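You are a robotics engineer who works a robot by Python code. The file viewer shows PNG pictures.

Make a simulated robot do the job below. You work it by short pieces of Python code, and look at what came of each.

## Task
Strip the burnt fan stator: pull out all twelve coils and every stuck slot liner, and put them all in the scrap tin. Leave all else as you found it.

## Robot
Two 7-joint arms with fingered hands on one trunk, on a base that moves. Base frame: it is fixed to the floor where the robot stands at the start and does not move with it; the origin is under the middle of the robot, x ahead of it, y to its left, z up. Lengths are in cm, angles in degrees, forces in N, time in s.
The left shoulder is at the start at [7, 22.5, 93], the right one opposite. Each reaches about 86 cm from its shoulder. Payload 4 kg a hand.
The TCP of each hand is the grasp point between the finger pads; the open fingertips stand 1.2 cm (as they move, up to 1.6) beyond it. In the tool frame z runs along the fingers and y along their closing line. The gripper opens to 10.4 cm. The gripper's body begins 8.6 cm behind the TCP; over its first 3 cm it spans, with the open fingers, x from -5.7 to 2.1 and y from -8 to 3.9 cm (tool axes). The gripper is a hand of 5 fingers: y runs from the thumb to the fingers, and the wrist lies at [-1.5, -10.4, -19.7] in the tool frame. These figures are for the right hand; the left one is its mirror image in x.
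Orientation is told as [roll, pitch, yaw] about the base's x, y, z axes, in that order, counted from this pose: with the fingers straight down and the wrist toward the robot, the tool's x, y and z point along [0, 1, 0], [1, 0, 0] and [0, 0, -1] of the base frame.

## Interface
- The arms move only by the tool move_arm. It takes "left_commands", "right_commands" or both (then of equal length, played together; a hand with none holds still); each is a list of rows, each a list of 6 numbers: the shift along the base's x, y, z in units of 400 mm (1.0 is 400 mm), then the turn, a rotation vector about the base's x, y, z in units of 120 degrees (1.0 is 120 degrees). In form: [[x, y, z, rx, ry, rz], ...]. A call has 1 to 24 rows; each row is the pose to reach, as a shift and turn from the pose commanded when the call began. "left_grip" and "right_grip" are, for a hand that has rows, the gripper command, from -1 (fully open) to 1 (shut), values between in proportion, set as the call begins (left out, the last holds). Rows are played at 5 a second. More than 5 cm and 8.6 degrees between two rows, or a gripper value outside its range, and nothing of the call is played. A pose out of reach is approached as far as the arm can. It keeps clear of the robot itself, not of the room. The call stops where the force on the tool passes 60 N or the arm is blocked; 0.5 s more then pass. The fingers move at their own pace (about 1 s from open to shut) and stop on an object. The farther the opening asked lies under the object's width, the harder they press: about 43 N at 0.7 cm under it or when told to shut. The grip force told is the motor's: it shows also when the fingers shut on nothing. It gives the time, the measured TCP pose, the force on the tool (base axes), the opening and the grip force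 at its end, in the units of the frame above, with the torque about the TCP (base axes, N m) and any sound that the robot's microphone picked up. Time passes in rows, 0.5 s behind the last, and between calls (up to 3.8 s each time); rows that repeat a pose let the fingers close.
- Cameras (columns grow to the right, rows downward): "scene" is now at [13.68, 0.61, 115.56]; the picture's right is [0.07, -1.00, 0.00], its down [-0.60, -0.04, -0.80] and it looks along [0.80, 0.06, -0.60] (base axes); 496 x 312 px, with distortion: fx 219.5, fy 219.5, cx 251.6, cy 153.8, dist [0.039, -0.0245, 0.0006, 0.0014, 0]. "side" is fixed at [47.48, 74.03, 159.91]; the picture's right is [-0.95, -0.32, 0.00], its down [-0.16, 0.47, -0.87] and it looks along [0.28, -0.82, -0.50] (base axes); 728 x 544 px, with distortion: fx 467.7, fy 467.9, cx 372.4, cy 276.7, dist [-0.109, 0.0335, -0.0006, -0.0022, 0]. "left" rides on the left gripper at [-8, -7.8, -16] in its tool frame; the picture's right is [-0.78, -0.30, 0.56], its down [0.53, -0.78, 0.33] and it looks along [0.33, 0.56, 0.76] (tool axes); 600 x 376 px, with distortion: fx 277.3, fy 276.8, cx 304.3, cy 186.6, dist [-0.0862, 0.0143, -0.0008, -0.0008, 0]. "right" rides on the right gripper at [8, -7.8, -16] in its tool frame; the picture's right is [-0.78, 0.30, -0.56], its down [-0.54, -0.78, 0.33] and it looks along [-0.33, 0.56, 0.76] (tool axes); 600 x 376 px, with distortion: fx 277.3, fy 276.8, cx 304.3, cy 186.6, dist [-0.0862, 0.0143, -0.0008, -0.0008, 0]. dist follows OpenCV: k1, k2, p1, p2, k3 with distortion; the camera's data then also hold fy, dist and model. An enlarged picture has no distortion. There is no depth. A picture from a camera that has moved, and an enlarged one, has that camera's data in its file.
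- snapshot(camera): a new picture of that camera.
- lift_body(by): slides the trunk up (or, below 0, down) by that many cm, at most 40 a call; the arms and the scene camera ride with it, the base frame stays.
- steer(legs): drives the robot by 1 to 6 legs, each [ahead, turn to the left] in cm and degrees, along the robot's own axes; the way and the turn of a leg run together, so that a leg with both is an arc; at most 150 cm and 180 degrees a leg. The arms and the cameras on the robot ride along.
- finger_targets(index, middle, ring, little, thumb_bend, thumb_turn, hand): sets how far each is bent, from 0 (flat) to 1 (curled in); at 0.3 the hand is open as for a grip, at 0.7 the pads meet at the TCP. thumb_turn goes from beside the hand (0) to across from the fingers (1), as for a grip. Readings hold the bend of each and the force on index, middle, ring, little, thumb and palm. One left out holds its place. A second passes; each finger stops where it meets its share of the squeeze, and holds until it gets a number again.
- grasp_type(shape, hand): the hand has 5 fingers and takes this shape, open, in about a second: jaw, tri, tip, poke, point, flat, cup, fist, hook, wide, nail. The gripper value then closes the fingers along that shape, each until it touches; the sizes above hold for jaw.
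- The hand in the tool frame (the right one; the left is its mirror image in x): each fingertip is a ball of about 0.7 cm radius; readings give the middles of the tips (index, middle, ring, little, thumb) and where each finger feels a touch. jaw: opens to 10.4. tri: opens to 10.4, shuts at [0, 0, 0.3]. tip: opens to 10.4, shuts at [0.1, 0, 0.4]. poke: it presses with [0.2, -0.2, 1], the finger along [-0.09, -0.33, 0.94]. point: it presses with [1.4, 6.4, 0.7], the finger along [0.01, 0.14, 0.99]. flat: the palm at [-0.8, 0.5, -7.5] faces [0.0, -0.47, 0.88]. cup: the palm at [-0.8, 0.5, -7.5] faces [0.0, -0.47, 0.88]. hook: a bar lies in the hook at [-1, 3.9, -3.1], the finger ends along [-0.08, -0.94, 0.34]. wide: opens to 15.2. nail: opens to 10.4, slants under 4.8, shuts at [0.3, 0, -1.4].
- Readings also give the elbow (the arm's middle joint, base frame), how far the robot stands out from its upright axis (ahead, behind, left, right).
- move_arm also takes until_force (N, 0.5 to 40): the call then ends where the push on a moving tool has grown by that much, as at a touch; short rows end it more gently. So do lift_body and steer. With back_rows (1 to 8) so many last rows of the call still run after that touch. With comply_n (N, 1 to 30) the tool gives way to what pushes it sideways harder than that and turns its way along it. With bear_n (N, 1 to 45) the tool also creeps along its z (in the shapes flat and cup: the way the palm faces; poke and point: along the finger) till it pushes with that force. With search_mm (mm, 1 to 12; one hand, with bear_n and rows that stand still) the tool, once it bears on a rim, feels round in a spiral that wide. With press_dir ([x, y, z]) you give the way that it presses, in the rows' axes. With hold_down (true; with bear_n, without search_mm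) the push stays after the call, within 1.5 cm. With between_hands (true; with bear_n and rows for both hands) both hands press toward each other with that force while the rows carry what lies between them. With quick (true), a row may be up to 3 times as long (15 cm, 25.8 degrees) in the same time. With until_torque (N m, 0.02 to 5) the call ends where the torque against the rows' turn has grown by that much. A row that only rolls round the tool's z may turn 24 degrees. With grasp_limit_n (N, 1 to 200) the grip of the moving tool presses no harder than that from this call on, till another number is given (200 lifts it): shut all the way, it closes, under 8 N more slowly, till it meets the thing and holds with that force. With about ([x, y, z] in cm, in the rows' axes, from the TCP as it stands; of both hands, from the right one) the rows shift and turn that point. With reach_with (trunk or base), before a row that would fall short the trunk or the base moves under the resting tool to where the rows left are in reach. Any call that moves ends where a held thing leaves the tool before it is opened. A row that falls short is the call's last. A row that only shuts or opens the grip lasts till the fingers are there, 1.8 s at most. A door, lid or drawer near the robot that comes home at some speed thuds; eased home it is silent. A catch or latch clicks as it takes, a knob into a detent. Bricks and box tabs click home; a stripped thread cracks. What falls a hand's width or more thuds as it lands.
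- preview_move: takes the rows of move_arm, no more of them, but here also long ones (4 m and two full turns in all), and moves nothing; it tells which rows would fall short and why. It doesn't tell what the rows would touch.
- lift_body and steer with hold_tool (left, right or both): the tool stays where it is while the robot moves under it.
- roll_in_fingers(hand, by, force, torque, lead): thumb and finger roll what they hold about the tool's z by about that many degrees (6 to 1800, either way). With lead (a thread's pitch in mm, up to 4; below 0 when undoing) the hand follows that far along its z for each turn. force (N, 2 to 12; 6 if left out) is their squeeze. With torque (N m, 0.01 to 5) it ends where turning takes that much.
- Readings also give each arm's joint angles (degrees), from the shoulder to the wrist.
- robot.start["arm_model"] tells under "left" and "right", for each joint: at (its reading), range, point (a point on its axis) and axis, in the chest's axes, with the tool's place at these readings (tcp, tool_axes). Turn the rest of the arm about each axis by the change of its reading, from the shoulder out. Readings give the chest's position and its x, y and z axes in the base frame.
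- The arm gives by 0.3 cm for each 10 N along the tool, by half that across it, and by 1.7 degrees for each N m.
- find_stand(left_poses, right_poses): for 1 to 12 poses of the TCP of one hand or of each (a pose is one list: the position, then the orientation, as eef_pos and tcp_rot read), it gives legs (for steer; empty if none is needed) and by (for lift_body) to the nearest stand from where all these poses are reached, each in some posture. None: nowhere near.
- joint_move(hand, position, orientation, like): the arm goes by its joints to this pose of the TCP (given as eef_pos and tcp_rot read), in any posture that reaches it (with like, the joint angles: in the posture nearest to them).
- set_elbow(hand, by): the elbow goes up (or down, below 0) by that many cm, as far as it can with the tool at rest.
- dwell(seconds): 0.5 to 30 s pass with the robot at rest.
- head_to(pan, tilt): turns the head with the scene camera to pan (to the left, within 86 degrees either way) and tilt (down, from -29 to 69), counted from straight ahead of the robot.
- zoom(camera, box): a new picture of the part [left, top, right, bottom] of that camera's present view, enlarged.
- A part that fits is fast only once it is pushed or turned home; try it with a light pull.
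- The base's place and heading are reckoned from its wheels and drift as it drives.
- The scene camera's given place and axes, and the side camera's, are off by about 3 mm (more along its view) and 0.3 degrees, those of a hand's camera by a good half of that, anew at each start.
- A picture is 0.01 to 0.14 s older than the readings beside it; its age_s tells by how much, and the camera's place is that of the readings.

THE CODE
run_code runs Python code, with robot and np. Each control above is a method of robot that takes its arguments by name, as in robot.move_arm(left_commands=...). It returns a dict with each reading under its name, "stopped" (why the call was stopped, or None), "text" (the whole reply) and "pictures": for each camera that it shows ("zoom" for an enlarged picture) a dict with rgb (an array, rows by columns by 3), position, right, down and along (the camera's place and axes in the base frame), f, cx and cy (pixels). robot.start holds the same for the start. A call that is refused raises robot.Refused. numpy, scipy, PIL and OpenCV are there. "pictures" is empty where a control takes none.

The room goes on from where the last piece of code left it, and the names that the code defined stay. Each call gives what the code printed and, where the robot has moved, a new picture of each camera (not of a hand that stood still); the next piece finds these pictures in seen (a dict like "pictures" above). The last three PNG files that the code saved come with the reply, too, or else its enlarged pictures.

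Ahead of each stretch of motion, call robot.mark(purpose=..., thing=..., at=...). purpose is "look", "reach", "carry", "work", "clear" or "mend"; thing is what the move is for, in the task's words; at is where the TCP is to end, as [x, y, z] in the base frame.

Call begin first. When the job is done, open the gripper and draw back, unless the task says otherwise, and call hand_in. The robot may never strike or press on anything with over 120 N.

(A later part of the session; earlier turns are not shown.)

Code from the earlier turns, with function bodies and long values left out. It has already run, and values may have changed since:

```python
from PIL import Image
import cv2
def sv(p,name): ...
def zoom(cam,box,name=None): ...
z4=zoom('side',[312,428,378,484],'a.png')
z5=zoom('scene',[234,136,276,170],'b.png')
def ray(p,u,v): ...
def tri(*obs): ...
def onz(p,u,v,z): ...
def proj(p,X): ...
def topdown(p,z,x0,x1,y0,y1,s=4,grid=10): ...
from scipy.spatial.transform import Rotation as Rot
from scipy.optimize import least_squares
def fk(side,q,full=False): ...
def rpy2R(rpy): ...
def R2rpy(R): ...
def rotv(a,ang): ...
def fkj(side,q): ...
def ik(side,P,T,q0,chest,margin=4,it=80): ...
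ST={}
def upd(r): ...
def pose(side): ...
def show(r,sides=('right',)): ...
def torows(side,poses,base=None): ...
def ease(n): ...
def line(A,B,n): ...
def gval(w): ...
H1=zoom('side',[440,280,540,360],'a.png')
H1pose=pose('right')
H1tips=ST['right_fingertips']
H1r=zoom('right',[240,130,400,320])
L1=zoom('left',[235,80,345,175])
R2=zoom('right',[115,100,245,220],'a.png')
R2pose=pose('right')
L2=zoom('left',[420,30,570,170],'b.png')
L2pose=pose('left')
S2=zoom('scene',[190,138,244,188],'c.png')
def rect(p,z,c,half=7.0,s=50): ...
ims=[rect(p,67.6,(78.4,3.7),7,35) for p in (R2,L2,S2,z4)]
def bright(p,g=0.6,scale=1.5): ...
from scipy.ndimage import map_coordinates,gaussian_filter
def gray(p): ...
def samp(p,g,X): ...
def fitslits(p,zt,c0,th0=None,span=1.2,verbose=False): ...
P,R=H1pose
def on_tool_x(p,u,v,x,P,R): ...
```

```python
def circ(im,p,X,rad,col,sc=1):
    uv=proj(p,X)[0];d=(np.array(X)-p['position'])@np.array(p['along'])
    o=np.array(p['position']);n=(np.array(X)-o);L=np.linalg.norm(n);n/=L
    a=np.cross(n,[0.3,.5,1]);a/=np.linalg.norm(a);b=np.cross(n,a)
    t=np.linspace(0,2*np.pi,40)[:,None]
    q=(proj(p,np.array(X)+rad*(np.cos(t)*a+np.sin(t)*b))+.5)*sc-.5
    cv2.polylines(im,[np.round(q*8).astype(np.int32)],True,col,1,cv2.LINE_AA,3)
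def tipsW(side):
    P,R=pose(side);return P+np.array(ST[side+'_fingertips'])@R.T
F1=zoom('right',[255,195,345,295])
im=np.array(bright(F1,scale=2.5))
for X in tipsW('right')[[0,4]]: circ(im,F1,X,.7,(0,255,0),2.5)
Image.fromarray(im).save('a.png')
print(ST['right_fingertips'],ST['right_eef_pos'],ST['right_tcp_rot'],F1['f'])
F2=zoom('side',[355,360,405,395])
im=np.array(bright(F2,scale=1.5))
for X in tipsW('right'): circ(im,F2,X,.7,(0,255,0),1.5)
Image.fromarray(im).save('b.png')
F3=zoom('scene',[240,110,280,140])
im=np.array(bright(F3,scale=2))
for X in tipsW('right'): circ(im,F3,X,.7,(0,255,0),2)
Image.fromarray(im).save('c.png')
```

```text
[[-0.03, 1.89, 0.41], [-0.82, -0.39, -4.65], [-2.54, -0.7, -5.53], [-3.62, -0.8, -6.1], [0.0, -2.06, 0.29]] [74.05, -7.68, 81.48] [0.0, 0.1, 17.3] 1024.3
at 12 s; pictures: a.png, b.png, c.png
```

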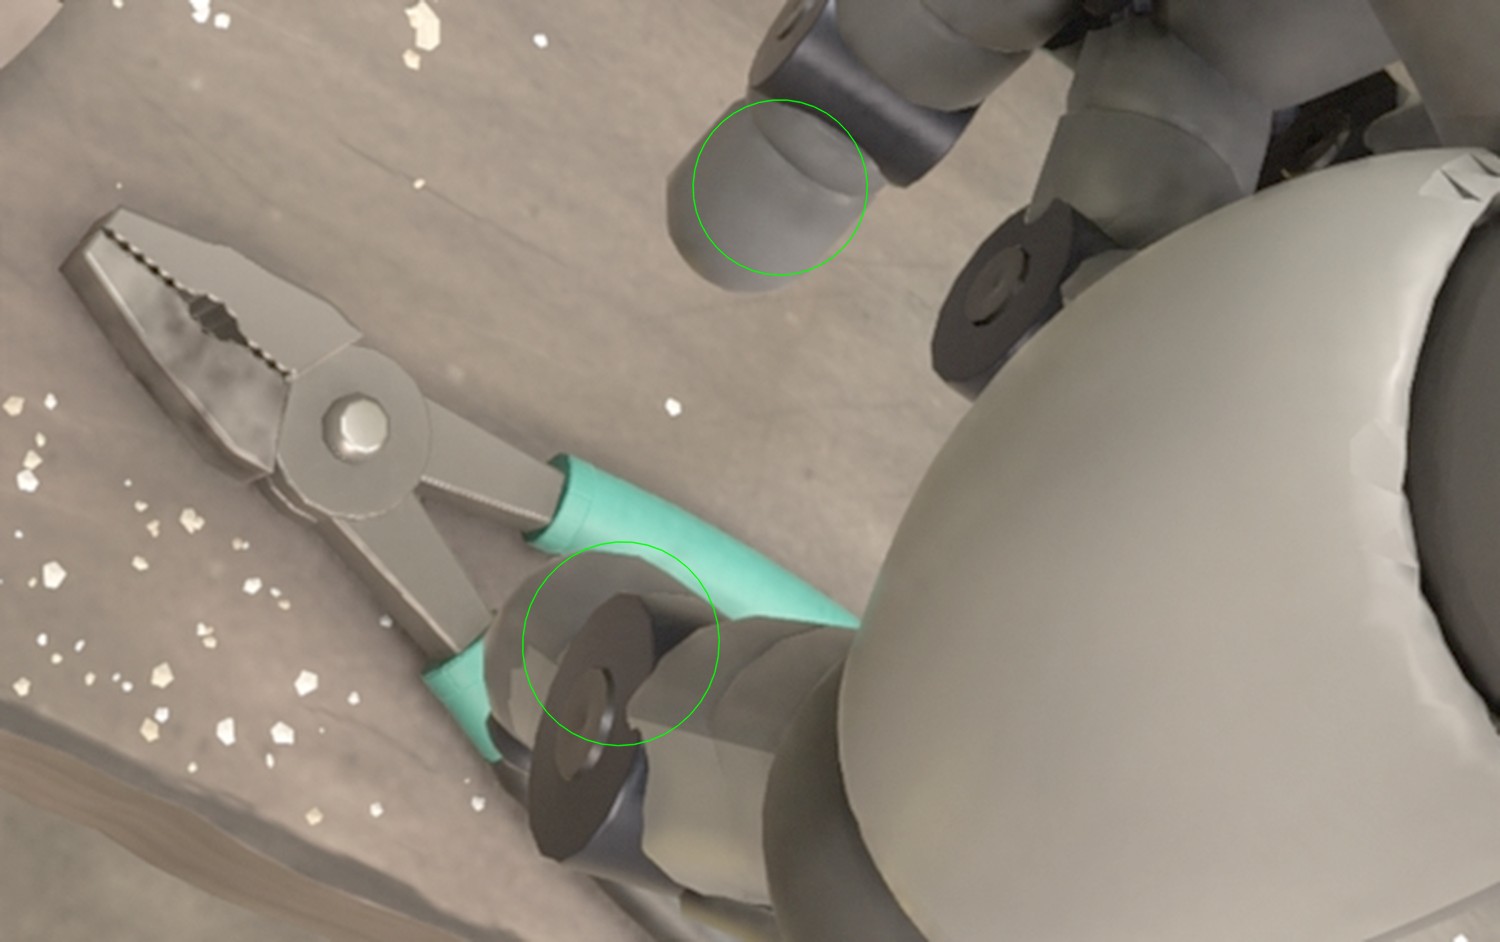

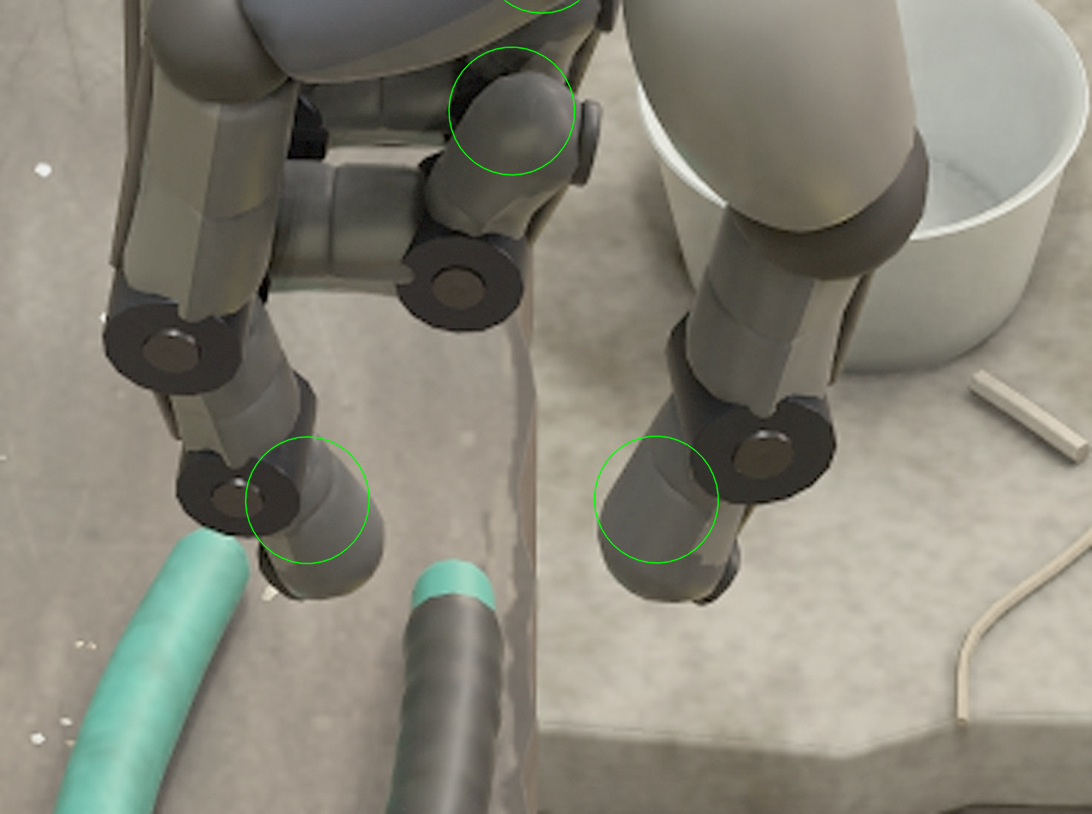

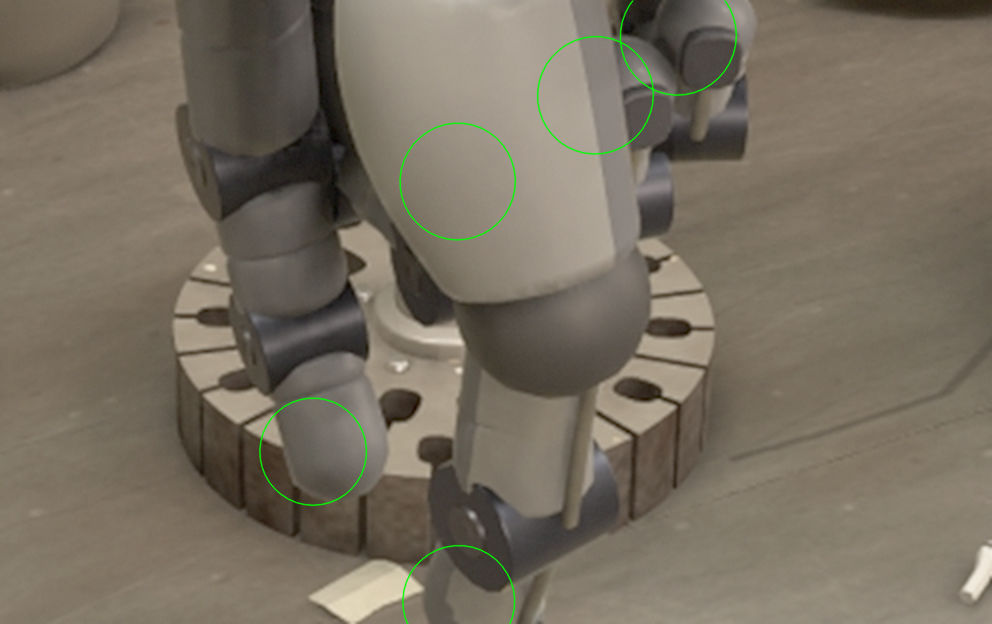

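```python
C=np.array([78.36,3.63]);ZT=67.6;TH=11.0
def handcaps(w):
    d=(w-2.4)/2
    it=np.array([0,1.88+d,.38]);tt=np.array([0,-1.98-d,.29])
    dip=np.array([.2,2.65+d*.8,-1.3]);pip=np.array([.5,3.4+d*.5,-3.7]);mcp=np.array([1.,3.1,-7.9])
    ip=np.array([0,-3.1-d*.75,-2.]);tm=np.array([0,-3.7-d*.45,-4.7]);tb=np.array([.1,-3.4-d*.2,-7]);cm=np.array([.3,-3.,-9.2])
    caps=[(it,dip,.68,.85),(dip,pip,.85,.95),(pip,mcp,.95,1.0),(tt,ip,.77,1.0),(ip,tm,1.0,1.2),(tm,tb,1.2,1.65),(tb,cm,1.65,1.3)]
    for x,zz,xt in((-1.1,0,-.85),(-2.8,-.5,-2.55),(-4.4,-1.3,-3.7)):
        m=np.array([x,3.1,-8.]);p=np.array([x,2.3,-3.3+zz]);dd=np.array([(x+xt)/2,-.1,-2.9+zz]);t=np.array([xt,-.5,-4.65+zz])
        caps+=[(m,p,1,.9),(p,dd,.9,.8),(dd,t,.8,.7)]
    for x in (1,-.8,-2.6,-4.3):
        caps.append((np.array([x,2.6,-8.6]),np.array([x*.6-.6,-4,-12.6]),1.35,1.9))
    caps+=[(np.array([-1.5,-5,-13.5]),np.array([-1.5,-10.4,-19.7]),3.8,4.5),(np.array([8,-7.8,-17.]),np.array([2,-8.5,-18.]),2.0,1.2)]
    P=[];r=[];tag=[]
    for i,(a,b,ra,rb) in enumerate(caps):
        for s in np.linspace(0,1,6): P.append(a+(b-a)*s);r.append(ra+(rb-ra)*s);tag.append(i)
    return np.array(P),np.array(r),np.array(tag)
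PIN=np.array([0,0,.34])
def er(phi): a=np.radians(phi);return np.array([np.cos(a),np.sin(a),0])
def spt(phi,r,h): return np.array([C[0],C[1],ZT+h])+er(phi)*r
def clearance(P,R,w):
    S,r,tag=handcaps(w);W=P+S@R.T
    d=np.hypot(W[:,0]-C[0],W[:,1]-C[1]);h=W[:,2]-ZT
    cs=np.hypot(np.maximum(d-.82,0),np.maximum(h-9.6,0))-r
    oth=tag>=7
    cg=(h-r)[oth].min()
    return cs.min(),cg
def coilpose(phi,mode,al,ga,be,h=.85,r=3.5):
    yaw=phi+180-al if mode=='i' else phi+al
    yaw=(yaw+180)%360-180
    R=rpy2R([ga,be,yaw]);return spt(phi,r,h)-R@PIN,R,yaw
for mode in 'it':
    print(mode)
    for al in (0,10,15,20,30):
        print(al,[ (ga,[round(float(clearance(*coilpose(221,mode,al,ga,be)[:2],1.9)[0]),2) for be in ((0,-8) if mode=='i' else (0,8))]) for ga in (10,20,30,40)])
print([round(clearance(*coilpose(221,'i',15,ga,0)[:2],1.9)[1],2) for ga in (10,20,30,40)])
ch=(np.array(ST['chest position']),17.3)
def iksweep(side,P,R,q0,P0,R0,n=10):
    q=np.array(q0,float)
    for p,t in line((P0,R0),(P,R),n): q,e,pts=ik(side,p,t,q,ch,margin=2)
    return q,e,pts
for k in range(12):
    phi=TH+30*k;out=[]
    for mode in 'it':
        P,R,yaw=coilpose(phi,mode,15,28,0)
        q,e,pts=iksweep('right',P,R,ST['right_joint angles'],*pose('right'))
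        out.append((mode,yaw,round(e,1),q.round(0)[[3,4,5,6]].tolist()))
    print(phi,out)
```

```text
i
0 [(10, [-1.02, -0.92]), (20, [-0.86, -0.55]), (30, [-0.47, -0.24]), (40, [-0.29, -0.12])]
10 [(10, [-0.94, -0.65]), (20, [-0.34, -0.12]), (30, [-0.07, 0.09]), (40, [0.12, 0.24])]
15 [(10, [-0.65, -0.45]), (20, [-0.11, 0.07]), (30, [0.14, 0.27]), (40, [0.31, 0.4])]
20 [(10, [-0.36, -0.24]), (20, [0.11, 0.24]), (30, [0.35, 0.45]), (40, [0.47, 0.52])]
30 [(10, [0.18, 0.22]), (20, [0.53, 0.61]), (30, [0.7, 0.73]), (40, [0.72, 0.73])]
t
0 [(10, [-1.28, -0.94]), (20, [-0.83, -0.6]), (30, [-0.52, -0.35]), (40, [-0.33, -0.19])]
10 [(10, [-0.68, -0.48]), (20, [-0.31, -0.17]), (30, [-0.07, 0.06]), (40, [0.07, 0.16])]
15 [(10, [-0.43, -0.27]), (20, [-0.07, 0.06]), (30, [0.14, 0.23]), (40, [0.24, 0.3])]
20 [(10, [-0.17, -0.06]), (20, [0.16, 0.26]), (30, [0.32, 0.38]), (40, [0.38, 0.41])]
30 [(10, [0.33, 0.39]), (20, [0.56, 0.61]), (30, [0.61, 0.62]), (40, [0.62, 0.63])]
[np.float64(3.07), np.float64(2.65), np.float64(1.95), np.float64(0.91)]
11.0 [('i', 176.0, np.float64(21.1), [4.0, -162.0, -113.0, -125.0]), ('t', 26.0, np.float64(0.0), [81.0, -115.0, 66.0, -156.0])]
41.0 [('i', -154.0, np.float64(4.1), [11.0, -55.0, 113.0, 15.0]), ('t', 56.0, np.float64(12.6), [75.0, -78.0, 51.0, -170.0])]
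71.0 [('i', -124.0, np.float64(0.0), [25.0, -92.0, 113.0, 1.0]), ('t', 86.0, np.float64(27.7), [77.0, -94.0, 74.0, -170.0])]
101.0 [('i', -94.0, np.float64(0.0), [71.0, -117.0, 113.0, -1.0]), ('t', 116.0, np.float64(43.2), [70.0, -106.0, 105.0, -170.0])]
131.0 [('i', -64.0, np.float64(0.0), [97.0, -146.0, 113.0, -28.0]), ('t', 146.0, np.float64(29.5), [85.0, -90.0, 113.0, -170.0])]
161.0 [('i', -34.0, np.float64(0.0), [112.0, -162.0, 98.0, -67.0]), ('t', 176.0, np.float64(36.6), [95.0, -82.0, 113.0, -170.0])]
191.0 [('i', -4.0, np.float64(0.0), [113.0, -146.0, 76.0, -104.0]), ('t', -154.0, np.float64(0.4), [31.0, -48.0, 113.0, 26.0])]
221.0 [('i', 26.0, np.float64(0.0), [99.0, -114.0, 66.0, -149.0]), ('t', -124.0, np.float64(0.0), [62.0, -89.0, 113.0, 20.0])]
251.0 [('i', 56.0, np.float64(8.1), [85.0, -64.0, 40.0, -170.0]), ('t', -94.0, np.float64(0.0), [85.0, -117.0, 113.0, 1.0])]
281.0 [('i', 86.0, np.float64(30.6), [65.0, -103.0, 105.0, -170.0]), ('t', -64.0, np.float64(0.0), [100.0, -161.0, 113.0, -45.0])]
311.0 [('i', 116.0, np.float64(51.0), [55.0, -93.0, 96.0, -170.0]), ('t', -34.0, np.float64(0.0), [104.0, -162.0, 91.0, -78.0])]
341.0 [('i', 146.0, np.float64(14.6), [4.0, -162.0, -113.0, -106.0]), ('t', -4.0, np.float64(0.0), [98.0, -143.0, 71.0, -114.0])]
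at 12 s; pictures: none, as the robot has not moved
```

```python
from scipy.interpolate import CubicSpline,PchipInterpolator
def path(ways,vmax=3.5,wmax=6.5,nmin=2):
    # smooth path through way points [(P,R),...], first is the present pose
    P=np.array([w[0] for w in ways],float);R0_=ways[0][1]
    RV=np.array([Rot.from_matrix(w[1]@R0_.T).as_rotvec() for w in ways])
    seg=[max(np.linalg.norm(P[i+1]-P[i])/vmax,np.degrees(Rot.from_matrix(ways[i+1][1]@ways[i][1].T).magnitude())/wmax,1e-2) for i in range(len(P)-1)]
    s=np.r_[0,np.cumsum(seg)];f=PchipInterpolator(s,np.hstack([P,RV])) if len(P)>2 else (lambda t:np.hstack([P,RV])[0]+np.outer(t/s[-1],np.diff(np.hstack([P,RV]),axis=0)[0]))
    n=max(nmin,int(np.ceil(s[-1])))
    while True:
        V=f(ease(n)*s[-1]);out=[(v[:3],Rot.from_rotvec(v[3:]).as_matrix()@R0_) for v in V]
        al=[ways[0]]+out
        if max(np.linalg.norm(al[i+1][0]-al[i][0]) for i in range(n))<4.8 and max(np.degrees(Rot.from_matrix(al[i+1][1]@al[i][1].T).magnitude()) for i in range(n))<8.3: return out
        n+=1
def minclear(poses,w,start=None):
    al=[start or pose('right')]+poses;m=9
    for a,b in zip(al[:-1],al[1:]):
        for p,t in line(a,b,2): m=min(m,clearance(p,t,w)[0])
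    return round(float(m),2)
UP=np.array([0,0,1.])
Pg,Rg,yaw=coilpose(221,'i',25,20,-2)
pre=Pg+UP*2.6
ps=path([pose('right'),(Pg+np.array([-1.2,-2.2,6.0]),Rg),(pre,Rg)],vmax=2.5)
print(len(ps),minclear(ps,2.4),clearance(Pg,Rg,2.0),pre,yaw)
robot.mark(purpose='reach',thing='coil',at=list(pre))
r=upd(robot.move_arm(right_commands=torows('right',ps),right_grip=gval(2.0)));show(r)
print(r['right_fingertips'])
```

```text
6 0.27 (np.float64(0.32440937635312583), np.float64(2.64447299517131)) [75.73985118  1.21893788 71.36930086] 16
t 13.3 stopped None
  right [75.65, 1.43, 71.3] [20.0, -1.9, 16.2] F [-0.8, -0.9, 0.7] w 2.0 gf 0.1 ff [0.0, 0.0, 0.0, 0.0, 0.0, 0.1]
[[0.0, 1.59, 0.44], [-0.82, -0.39, -4.65], [-2.54, -0.7, -5.53], [-3.5, -0.79, -6.15], [0.02, -1.85, 0.33]]
at 13 s; pictures: scene, right, side
```

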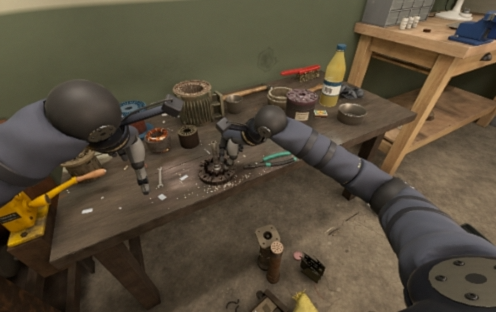

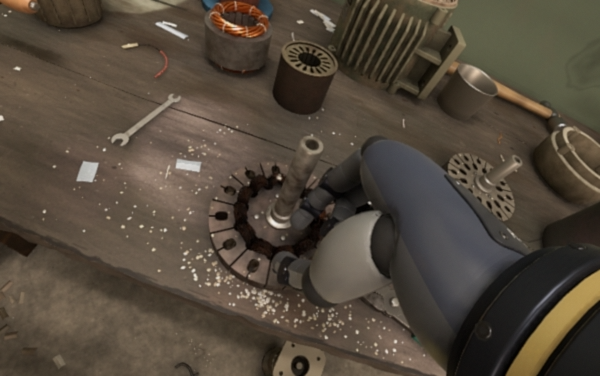

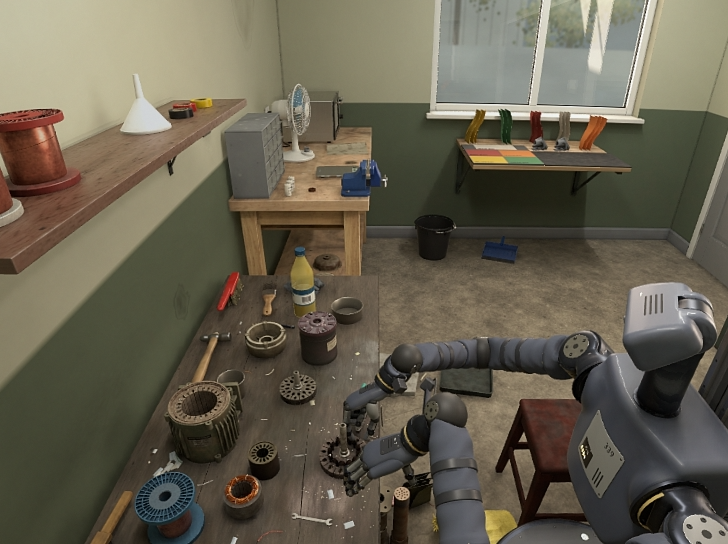

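```python
rr=robot.snapshot(camera='right');print([k for k in rr if k!='pictures'][:8],rr['text'][:300])
def corrR(p,side='right'):
    q=dict(p);P,R=pose(side)
    q['position']=np.array(p['position'])+R@CAL[side][:3]
    D=Rot.from_rotvec(R@np.radians(CAL[side][3:])).as_matrix()
    for k in('right','down','along'): q[k]=D@np.array(p[k])
    return q
rt=np.array([-0.78,0.30,-0.56]);dn=np.array([-0.54,-0.78,0.33])
CAL={'right':np.r_[0.2*rt-0.14*dn,0,0,0],'left':np.zeros(6)}
R3=zoom('right',[200,130,350,300]);R3pose=pose('right')
print('R3 raw',fitslits(R3,67.6,C,-4,.6),'corr',fitslits(corrR(R3),67.6,C,-4,.6))
L3=zoom('left',[450,50,590,170]);S3=zoom('scene',[194,140,250,188])
def over(p,name,sc,side='right',extra=()):
    im=np.array(bright(p,scale=sc))
    for X,rad in zip(tipsW(side)[[0,4]],(.68,.77)): circ(im,p,X,rad,(0,255,0),sc)
    for X in extra: circ(im,p,X,.05,(255,0,0),sc)
    Image.fromarray(im).save(name)
over(corrR(R3),'a.png',2,extra=[spt(TH+30*k,3.5,1.0) for k in range(12)]+[spt(TH+30*k,4.85,0) for k in range(12)]+[spt(0,0,9.6)])
over(L3,'b.png',2);over(S3,'c.png',2)
```

```text
['stopped', 'text', 'taken'] taken
R3 raw (array([78.041,  3.809, -4.072]), 7, 0.003) corr (array([78.3  ,  3.748, -4.072]), 7, 0.002)
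at 13 s; pictures: a.png, b.png, c.png
```

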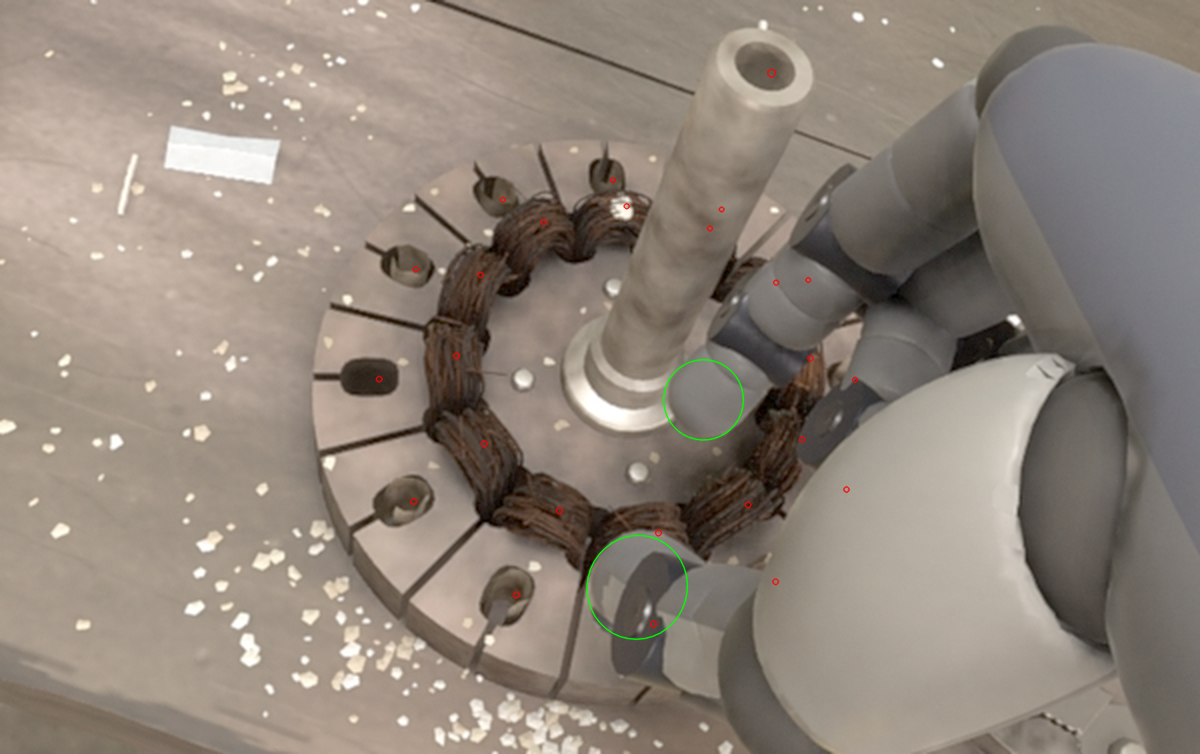

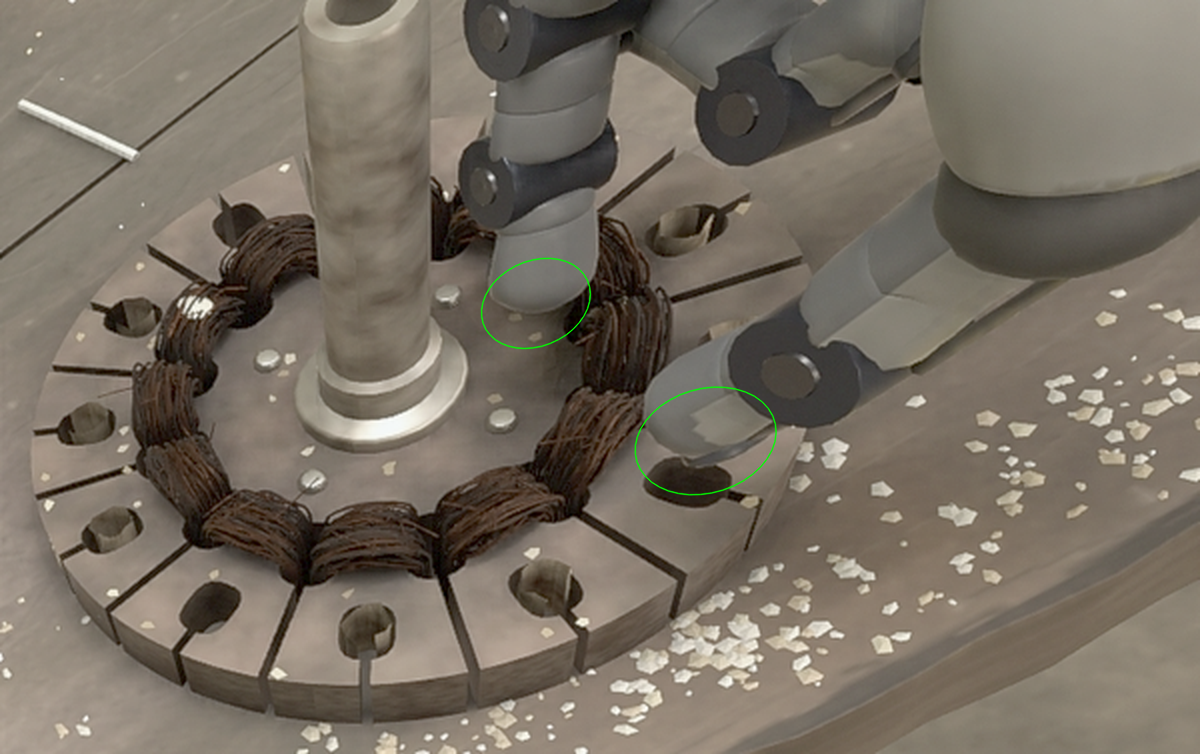

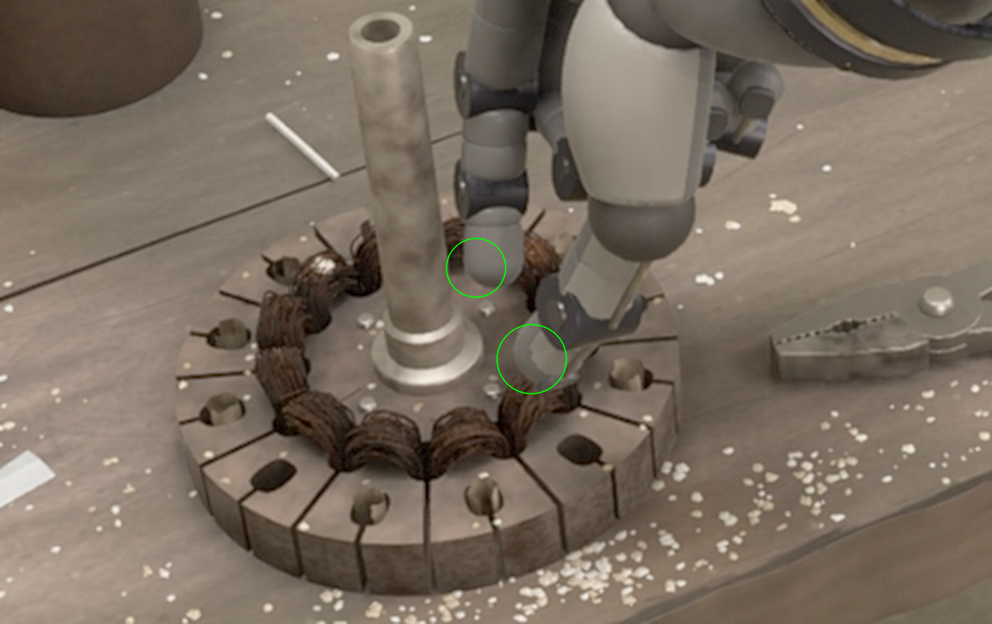

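```python
def applycal(p,x,Rm):
    q=dict(p);q['position']=np.array(p['position'])+Rm@x[:3]
    D=Rot.from_rotvec(Rm@np.radians(x[3:6])).as_matrix()
    for k in('right','down','along'): q[k]=D@np.array(p[k])
    return q
I3=np.eye(3)
tw=tipsW('right')
def cen(p): 
    x=fitslits(p,67.6,C,-4,.7)[0];return proj(p,[x[0],x[1],67.6])[0]
P1=np.array([74.05,-7.68,81.48]);R1=rpy2R([0,.1,17.3])
OBS=[('r',R2,R2pose[1],'c',cen(R2),.03),('r',R3,R3pose[1],'c',cen(R3),.03),('l',L2,L2pose[1],'c',cen(L2),.03),('s',S2,I3,'c',cen(S2),.03),
 ('r',R2,R2pose[1],'t',(397,59),.04),('r',R3,R3pose[1],'t',(765/2-.25,66/2-.25),.04),('l',L2,L2pose[1],'t',(264,50),.04),('s',S3,I3,'t',(381/2-.25,31/2-.25),.04),
 ('r',F1,R1,P1+R1@[-0.03,1.89,0.41],(752/2.5-.3,207/2.5-.3),.04),('r',F1,R1,P1+R1@[0,-2.06,0.29],(596/2.5-.3,661/2.5-.3),.05),
 ('l',L3,L2pose[1],tw[0],proj(L3,tw[0])[0]+[3.5,-18],.06),('l',L3,L2pose[1],tw[4],proj(L3,tw[4])[0]+[4,-17.5],.08),
 ('s',S3,I3,tw[0],proj(S3,tw[0])[0]+[9,-4],.06)]
def ba(OBS,x0=None,zfix=None):
    def res(x):
        cal=dict(r=x[4:10],l=x[10:16],s=x[16:22]);o=[]
        for cam,p,Rm,X,uv,sg in OBS:
            q=applycal(p,cal[cam],Rm)
            if isinstance(X,str): X=x[:3]+(UP*x[3] if X=='t' else 0)
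            d=(X-q['position'])@q['along']
            o+=list((proj(q,X)[0]-uv)*d/q['f']/sg)
        for k,(a,b) in dict(r=(.17,.17),l=(.22,.2),s=(.33,.3)).items(): o+=list(cal[k][:3]/a)+list(cal[k][3:]/b)
        if zfix is not None:o.append((x[2]-zfix)/.04)
        return np.array(o)
    o=least_squares(res,np.r_[C,ZT,9.6,np.zeros(18)]);cov=np.linalg.inv(o.jac.T@o.jac)
    print('x',o.x[:4].round(2),'sd',np.sqrt(np.diag(cov))[:4].round(2));print(o.x[4:].reshape(3,6).round(2));print(o.fun[:2*len(OBS)].round(1))
    return o.x
xb=ba(OBS)
```

```text
x [78.81  3.87 66.61 10.07] sd [0.09 0.03 0.14 0.06]
[[-0.1   0.11 -0.14 -0.13  0.04 -0.07]
 [ 0.29 -0.24  0.1   0.15  0.1  -0.01]
 [-0.13  0.17  0.13  0.2   0.11  0.12]]
[-0.3 -0.5  0.7  0.3  0.1 -0.2 -0.1  0.3 -0.3  0.2 -0.4  0.9 -0.6 -0.5
  0.1 -0.7  0.8 -0.8 -0.3 -0.2  0.4  1.3  0.3  0.4 -0.   0.4]
at 13 s; pictures: none, as the robot has not moved
```

```python
def setcal(xb):
    global C,ZT,SH
    C=xb[:2].copy();ZT=xb[2];SH=xb[3];CAL['right']=xb[4:10];CAL['left']=xb[10:16];CAL['scene']=xb[16:22]
setcal(xb)
R2c=applycal(R2,CAL['right'],R2pose[1]);R3c=applycal(R3,CAL['right'],R3pose[1]);L2c=applycal(L2,CAL['left'],L2pose[1]);L3c=applycal(L3,CAL['left'],L2pose[1]);S2c=applycal(S2,CAL['scene'],I3)
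def alignto(p,th=-3.7):
    x=fitslits(p,ZT,C,th,1.6)[0];q=dict(p)
    D=rotv([0,0,1],np.radians(TH-15-x[2]));c=np.r_[x[:2],ZT]
    q['position']=D@(np.array(p['position'])-c)+np.r_[C,ZT]
    for k in('right','down','along'): q[k]=D@np.array(p[k])
    return q
z4c=alignto(z4);z5c=alignto(z5)
def polarview(p,phi,h,r0=1,r1=6.6,t=1.6,s=60):
    rs=np.arange(r0,r1,1/s);ts=np.arange(-t,t,1/s);Rr,T=np.meshgrid(rs,ts)
    X=np.r_[C,ZT+h]+Rr[...,None]*er(phi)+T[...,None]*er(phi-90)
    uv=proj(p,X.reshape(-1,3)).astype(np.float32)
    im=cv2.remap(p['rgb'],uv[:,0].reshape(Rr.shape),uv[:,1].reshape(Rr.shape),cv2.INTER_CUBIC)
    im=np.ascontiguousarray((255*(im/255.)**.6).astype(np.uint8))
    for r in np.arange(np.ceil(r0),r1,.5):
        c=int((r-r0)*s);cv2.line(im,(c,0),(c,14 if r%1==0 else 7),(0,255,255),1);cv2.circle(im,(c,int(t*s)),1,(0,255,255),-1)
    return im
rows=[np.hstack([polarview(p,phi,0) for p in (R2c,L3c,z4c)]) for phi in (221,191,161,131)]
Image.fromarray(np.vstack(rows)).save('a.png')
def sideview(p,phi,r,t=1.5,h0=-.6,h1=1.8,s=90):
    hs=np.arange(h1,h0,-1/s);ts=np.arange(-t,t,1/s);T,H=np.meshgrid(ts,hs)
    c=spt(phi,r,0);v=c-p['position'];v[2]=0;v/=np.linalg.norm(v);e=np.array([v[1],-v[0],0])
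    X=c+T[...,None]*e+H[...,None]*UP
    uv=proj(p,X.reshape(-1,3)).astype(np.float32)
    im=cv2.remap(p['rgb'],uv[:,0].reshape(T.shape),uv[:,1].reshape(T.shape),cv2.INTER_CUBIC)
    im=np.ascontiguousarray((255*(im/255.)**.6).astype(np.uint8))
    for h in np.arange(0,h1,.5):
        y=int((h1-h)*s);cv2.line(im,(0,y),(15,y),(0,255,255),1);cv2.circle(im,(int(t*s),y),1,(0,255,255),-1)
    return im
Image.fromarray(np.vstack([np.hstack([sideview(p,phi,3.55) for phi in (161,191,221,71)]) for p in (z5c,S2c,z4c)])).save('b.png')
print(tri((R3c,622/2,208/2),(L3c,197/2,306/2),(z4c,225,260))[0]-np.r_[C,ZT])
```

```text
[2.68768509 2.29259421 1.05986877]
at 13 s; pictures: a.png, b.png
```

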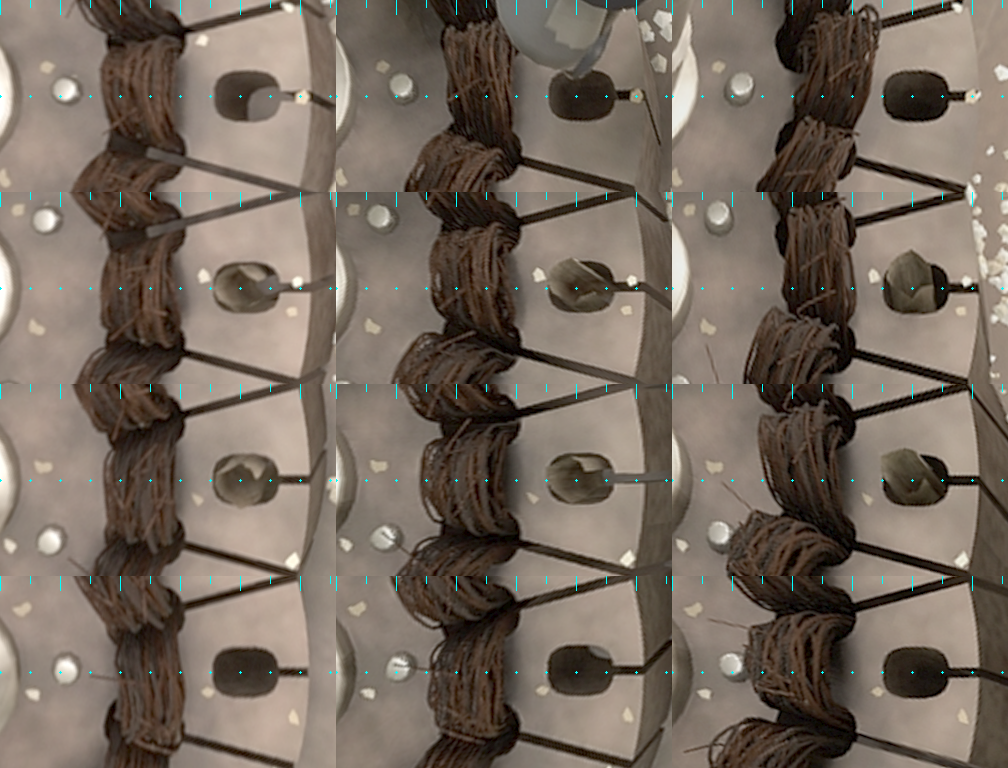

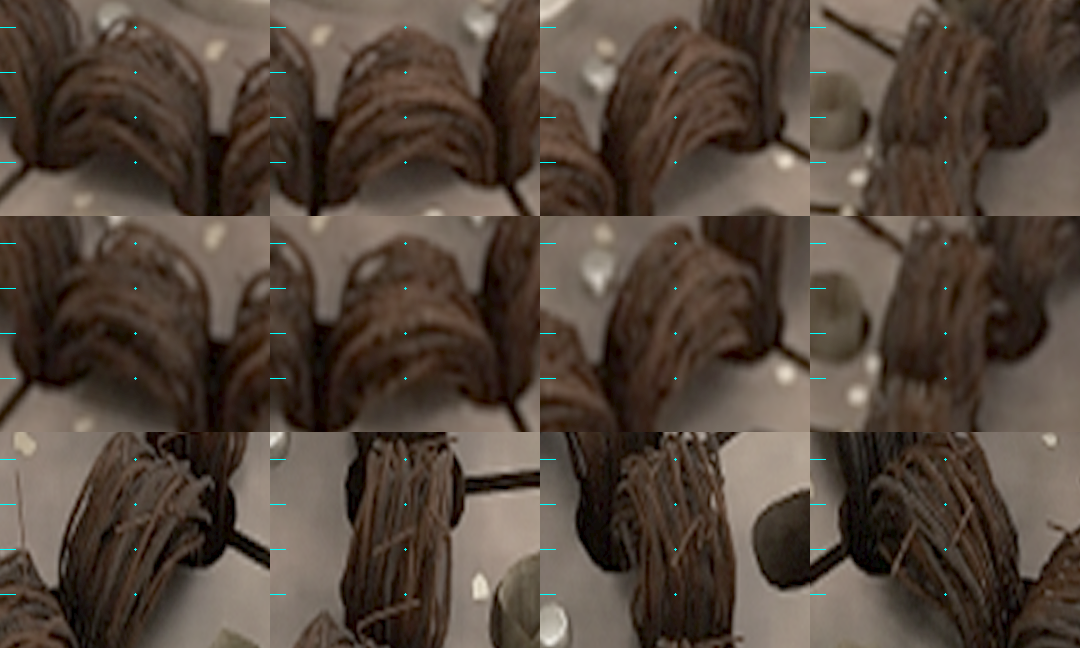

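```python
CAMT={}
for s,p,ps_ in (('right',R2,R2pose),('left',L2,L2pose)):
    CAMT[s]=(ps_[1].T@(p['position']-ps_[0]),ps_[1].T@np.array([p['right'],p['down'],p['along']]).T)
def campose(side,p=None):
    p=p or robot.snapshot(camera=side)['pictures'][side]
    M=np.array([p['right'],p['down'],p['along']]).T@CAMT[side][1].T
    U,_,V=np.linalg.svd(M);R=U@V
    return np.array(p['position'])-R@CAMT[side][0],R
a,b=campose('right');print(a.round(2),R2rpy(b).round(2),ST['right_eef_pos'])
PIN=np.array([0,-.05,.36]);RC=3.45
Pg,Rg,yaw=coilpose(221,'i',25,20,-2,h=.85,r=RC)
ps=path([campose('right'),(Pg+UP*1.6,Rg),(Pg,Rg)],vmax=.8)
print(len(ps),minclear(ps,2.0),Pg)
robot.mark(purpose='reach',thing='coil',at=list(Pg))
r=upd(robot.move_arm(right_commands=torows('right',ps,campose('right')),until_force=3));show(r)
def look(names='ab',box=(235,170,345,300)):
    p=zoom('right',list(box));q=applycal(p,CAL['right'],pose('right')[1]);over(q,'a.png',1.6)
    if 'b' in names:
        uv=proj(applycal(robot.snapshot(camera='left')['pictures']['left'],CAL['left'],pose('left')[1]),pose('right')[0])[0]
        p=zoom('left',[max(0,uv[0]-55),max(0,uv[1]-38),min(600,uv[0]+55),min(376,uv[1]+38)]);over(applycal(p,CAL['left'],pose('left')[1]),'b.png',1.6)
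look()
```

```text
[75.71  1.43 71.38] [20.06 -1.84 16.19] [75.65, 1.43, 71.3]
5 0.28 [76.27919035  1.49616389 67.79995947]
t 15.5 stopped stopped in row 5 (right hand): the force on the tool changed by as much as was asked; the commanded pose now lies on the row's line, as far along as the tool got
  right [76.4, 1.23, 68.14] [19.9, -2.3, 15.9] F [0.2, 0.0, 1.4] w 2.01 gf 0.0 ff [0.0, 0.0, 0.0, 0.1, 0.9, 0.0]
at 16 s; pictures: scene, right, side, a.png, b.png
```

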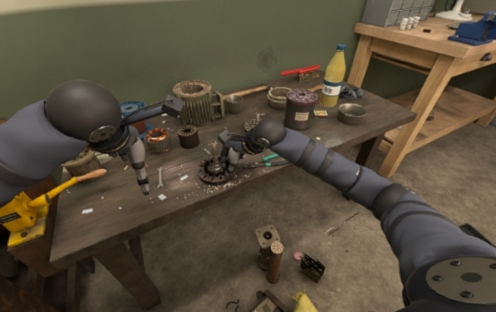

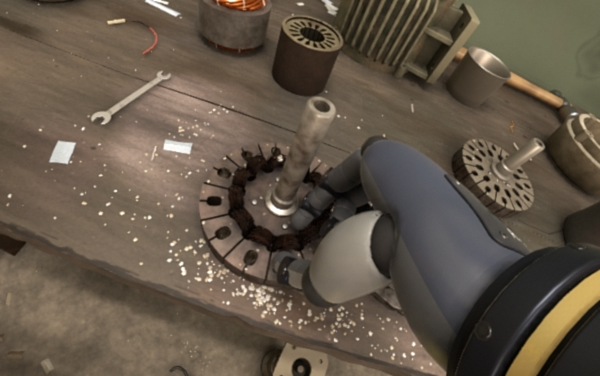

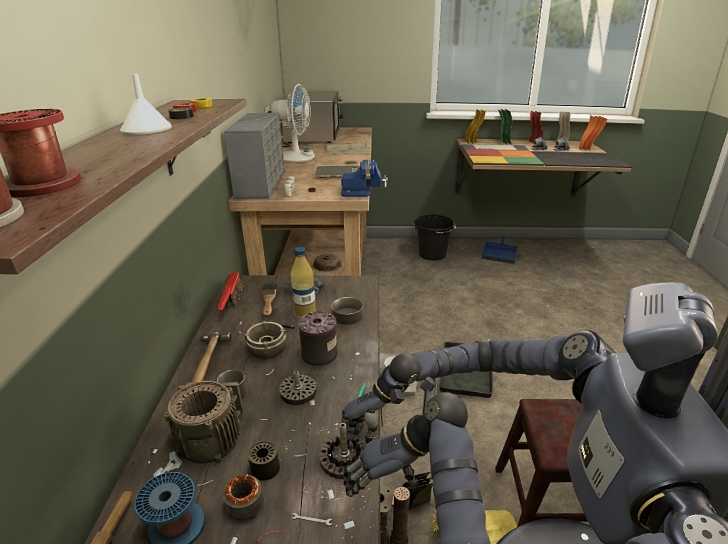

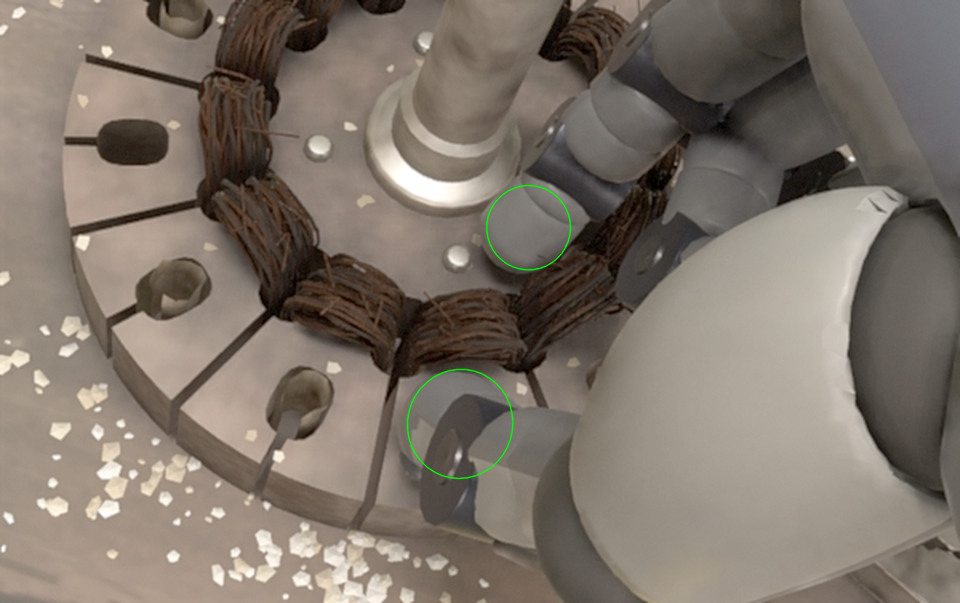

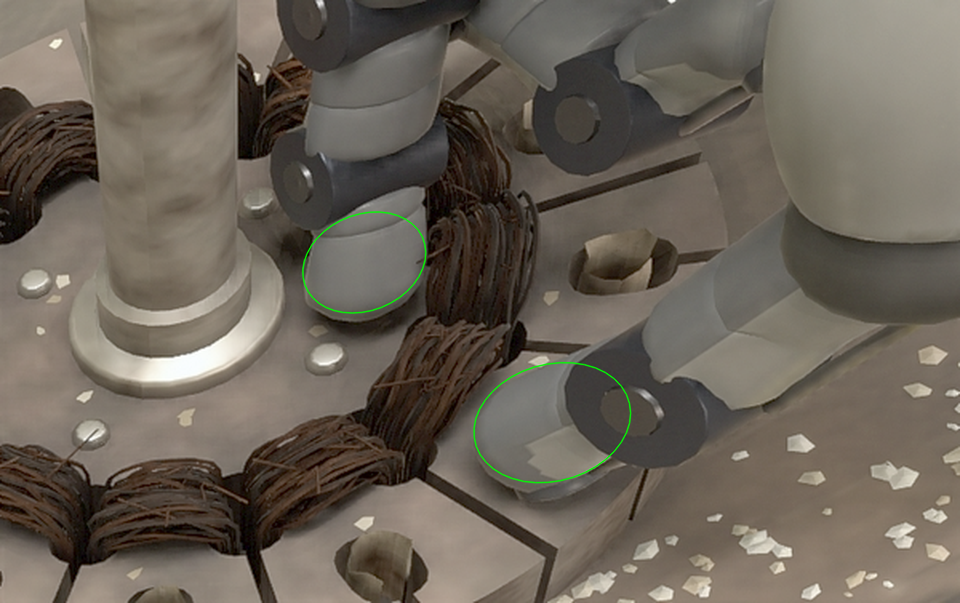

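```python
print(r['text'])
a,b=campose('right');print(a.round(2),R2rpy(b).round(2))
R4=zoom('right',[190,90,350,300]);R4pose=(a,b)
print(fitslits(applycal(R4,CAL['right'],b),ZT,C,-4,.4))
print((tipsW('right')-np.r_[C,ZT]).round(2))
bright(zoom('scene',[205,155,245,187]),scale=2).save('a.png')
bright(zoom('side',[320,425,375,480]),scale=1.3).save('b.png')
```

```text
t: 15.5
left_eef_pos: [64.62, 18.98, 81.87]
left_tcp_rot: [0.0, 0.0, 17.2]
left_wrist_force: [0.0, -0.1, 0.5]
left_ft_torque: [-0.02, 0.01, 0.04]
left_grip_width: 10.36
left_grip_force: 0.0
left_shape: jaw
left_bend: [0.3, 0.3, 0.3, 0.3, 0.3, 0.97]
left_finger forces: [0.0, 0.0, 0.0, 0.0, 0.1, 0.0]
left_fingertips: [[-0.61, 5.76, 0.34], [1.12, 5.89, 0.43], [2.76, 5.97, -0.02], [4.3, 5.69, -1.89], [0.02, -5.86, 0.24]]
left_joint angles: [84.9, 18.7, -68.1, 105.2, 52.4, -104.0, 73.9]
left_elbow: [41.37, 43.21, 90.5]
right_eef_pos: [76.4, 1.23, 68.14]
right_tcp_rot: [19.9, -2.3, 15.9]
right_wrist_force: [0.2, 0.0, 1.4]
right_ft_torque: [0.01, 0.05, -0.05]
right_grip_width: 2.01
right_grip_force: 0.0
right_shape: tip
right_bend: [0.62, 0.93, 0.95, 0.96, 0.62, 1.0]
right_finger forces: [0.0, 0.0, 0.0, 0.1, 0.9, 0.0]
right_fingertips: [[0.0, 1.59, 0.44], [-0.82, -0.39, -4.65], [-2.54, -0.7, -5.53], [-3.5, -0.79, -6.15], [0.02, -1.85, 0.33]]
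right_touch: [-, -, -, -, [-0.28, -2.02, 1.14]]
right_joint angles: [41.8, 44.5, -36.9, 105.3, -132.1, 69.2, -132.4]
right_elbow: [50.43, -33.65, 75.72]
right joints allow a turn about the tool's z of: [320.0, -30.0]
trunk travel left (down, up): [-42.3, 51.7]
robot x, y, heading: [13.72, 2.0, 17.3]
stands out: [63.6, 27.0, 38.0, 52.9]
chest position: [13.71, 1.98, 92.87]
chest axes: [[0.955, 0.2967, 0.0], [-0.2967, 0.955, 0.0001], [0.0001, -0.0001, 1.0]]
head pan, tilt: [-28.0, 40.0]
stops so far: 1
stopped in row 5 (right hand): the force on the tool changed by as much as was asked; the commanded pose now lies on the row's line, as far along as the tool got
[76.32  1.3  68.11] [19.86 -2.13 15.86]
(array([78.828,  3.978, -4.041]), 9, 0.002)
[[-0.91 -2.05  1.18]
 [-2.3  -5.05  5.6 ]
 [-2.08 -6.98  5.83]
 [-1.87 -8.08  6.09]
 [-4.21 -3.01  1.15]]
at 16 s; pictures: a.png, b.png
```

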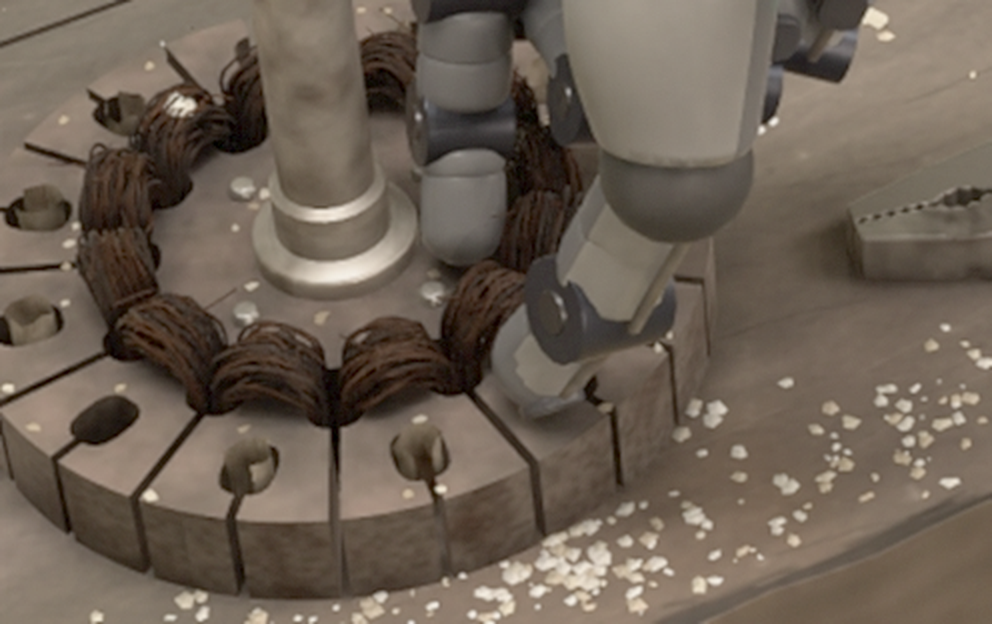

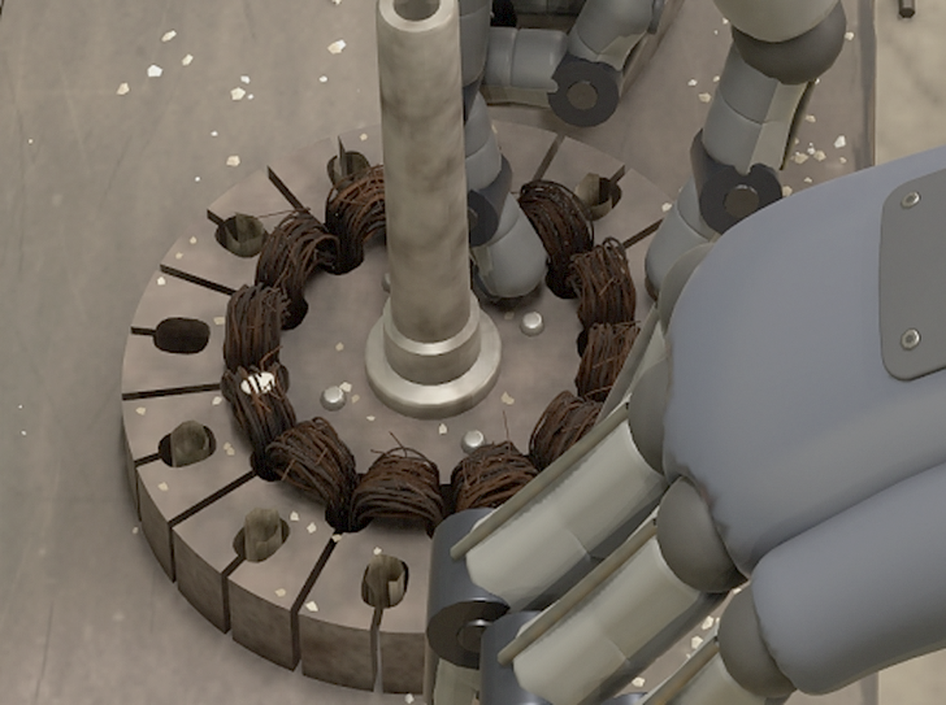

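```python
x=fitslits(R4,66.87,C,-4,.6)[0]
OBS.append(('r',R4,R4pose[1],'c',proj(R4,[x[0],x[1],66.87])[0],.03))
xb=ba(OBS,zfix=66.87);setcal(xb)
def rel(X,phi):
    d=np.array(X)-np.r_[C,ZT];return np.array([d@er(phi),d@er(phi+90),d[2]]).round(2)
a,b=campose('right')
for t in np.array(ST['right_fingertips'])[[0,4]]: print(rel(a+b@t,221))
print(fitslits(applycal(R4,CAL['right'],b),ZT,C,-4,.4), clearance(a,b,2.0))
```

```text
x [78.67  3.89 66.86  9.98] sd [0.04 0.03 0.04 0.04]
[[-0.08  0.05 -0.22 -0.14  0.08 -0.13]
 [ 0.28 -0.23  0.11  0.14  0.1   0.02]
 [-0.11  0.18  0.07  0.22  0.03  0.11]]
[-0.4 -0.9 -0.3 -0.3  0.2 -0.3 -0.2 -0.2 -0.7  0.1 -1.4  0.4 -0.5 -0.6
 -0.  -0.6  1.  -0.8 -0.  -0.5  0.1  1.6  0.1  0.6  0.5  1.3  1.7  1.5]
[1.96 0.95 0.9 ]
[ 5.08 -0.49  0.88]
(array([78.684,  3.955, -3.96 ]), 9, 0.003) (np.float64(0.49353079475274086), np.float64(2.739744734141394))
at 16 s; pictures: none, as the robot has not moved
```

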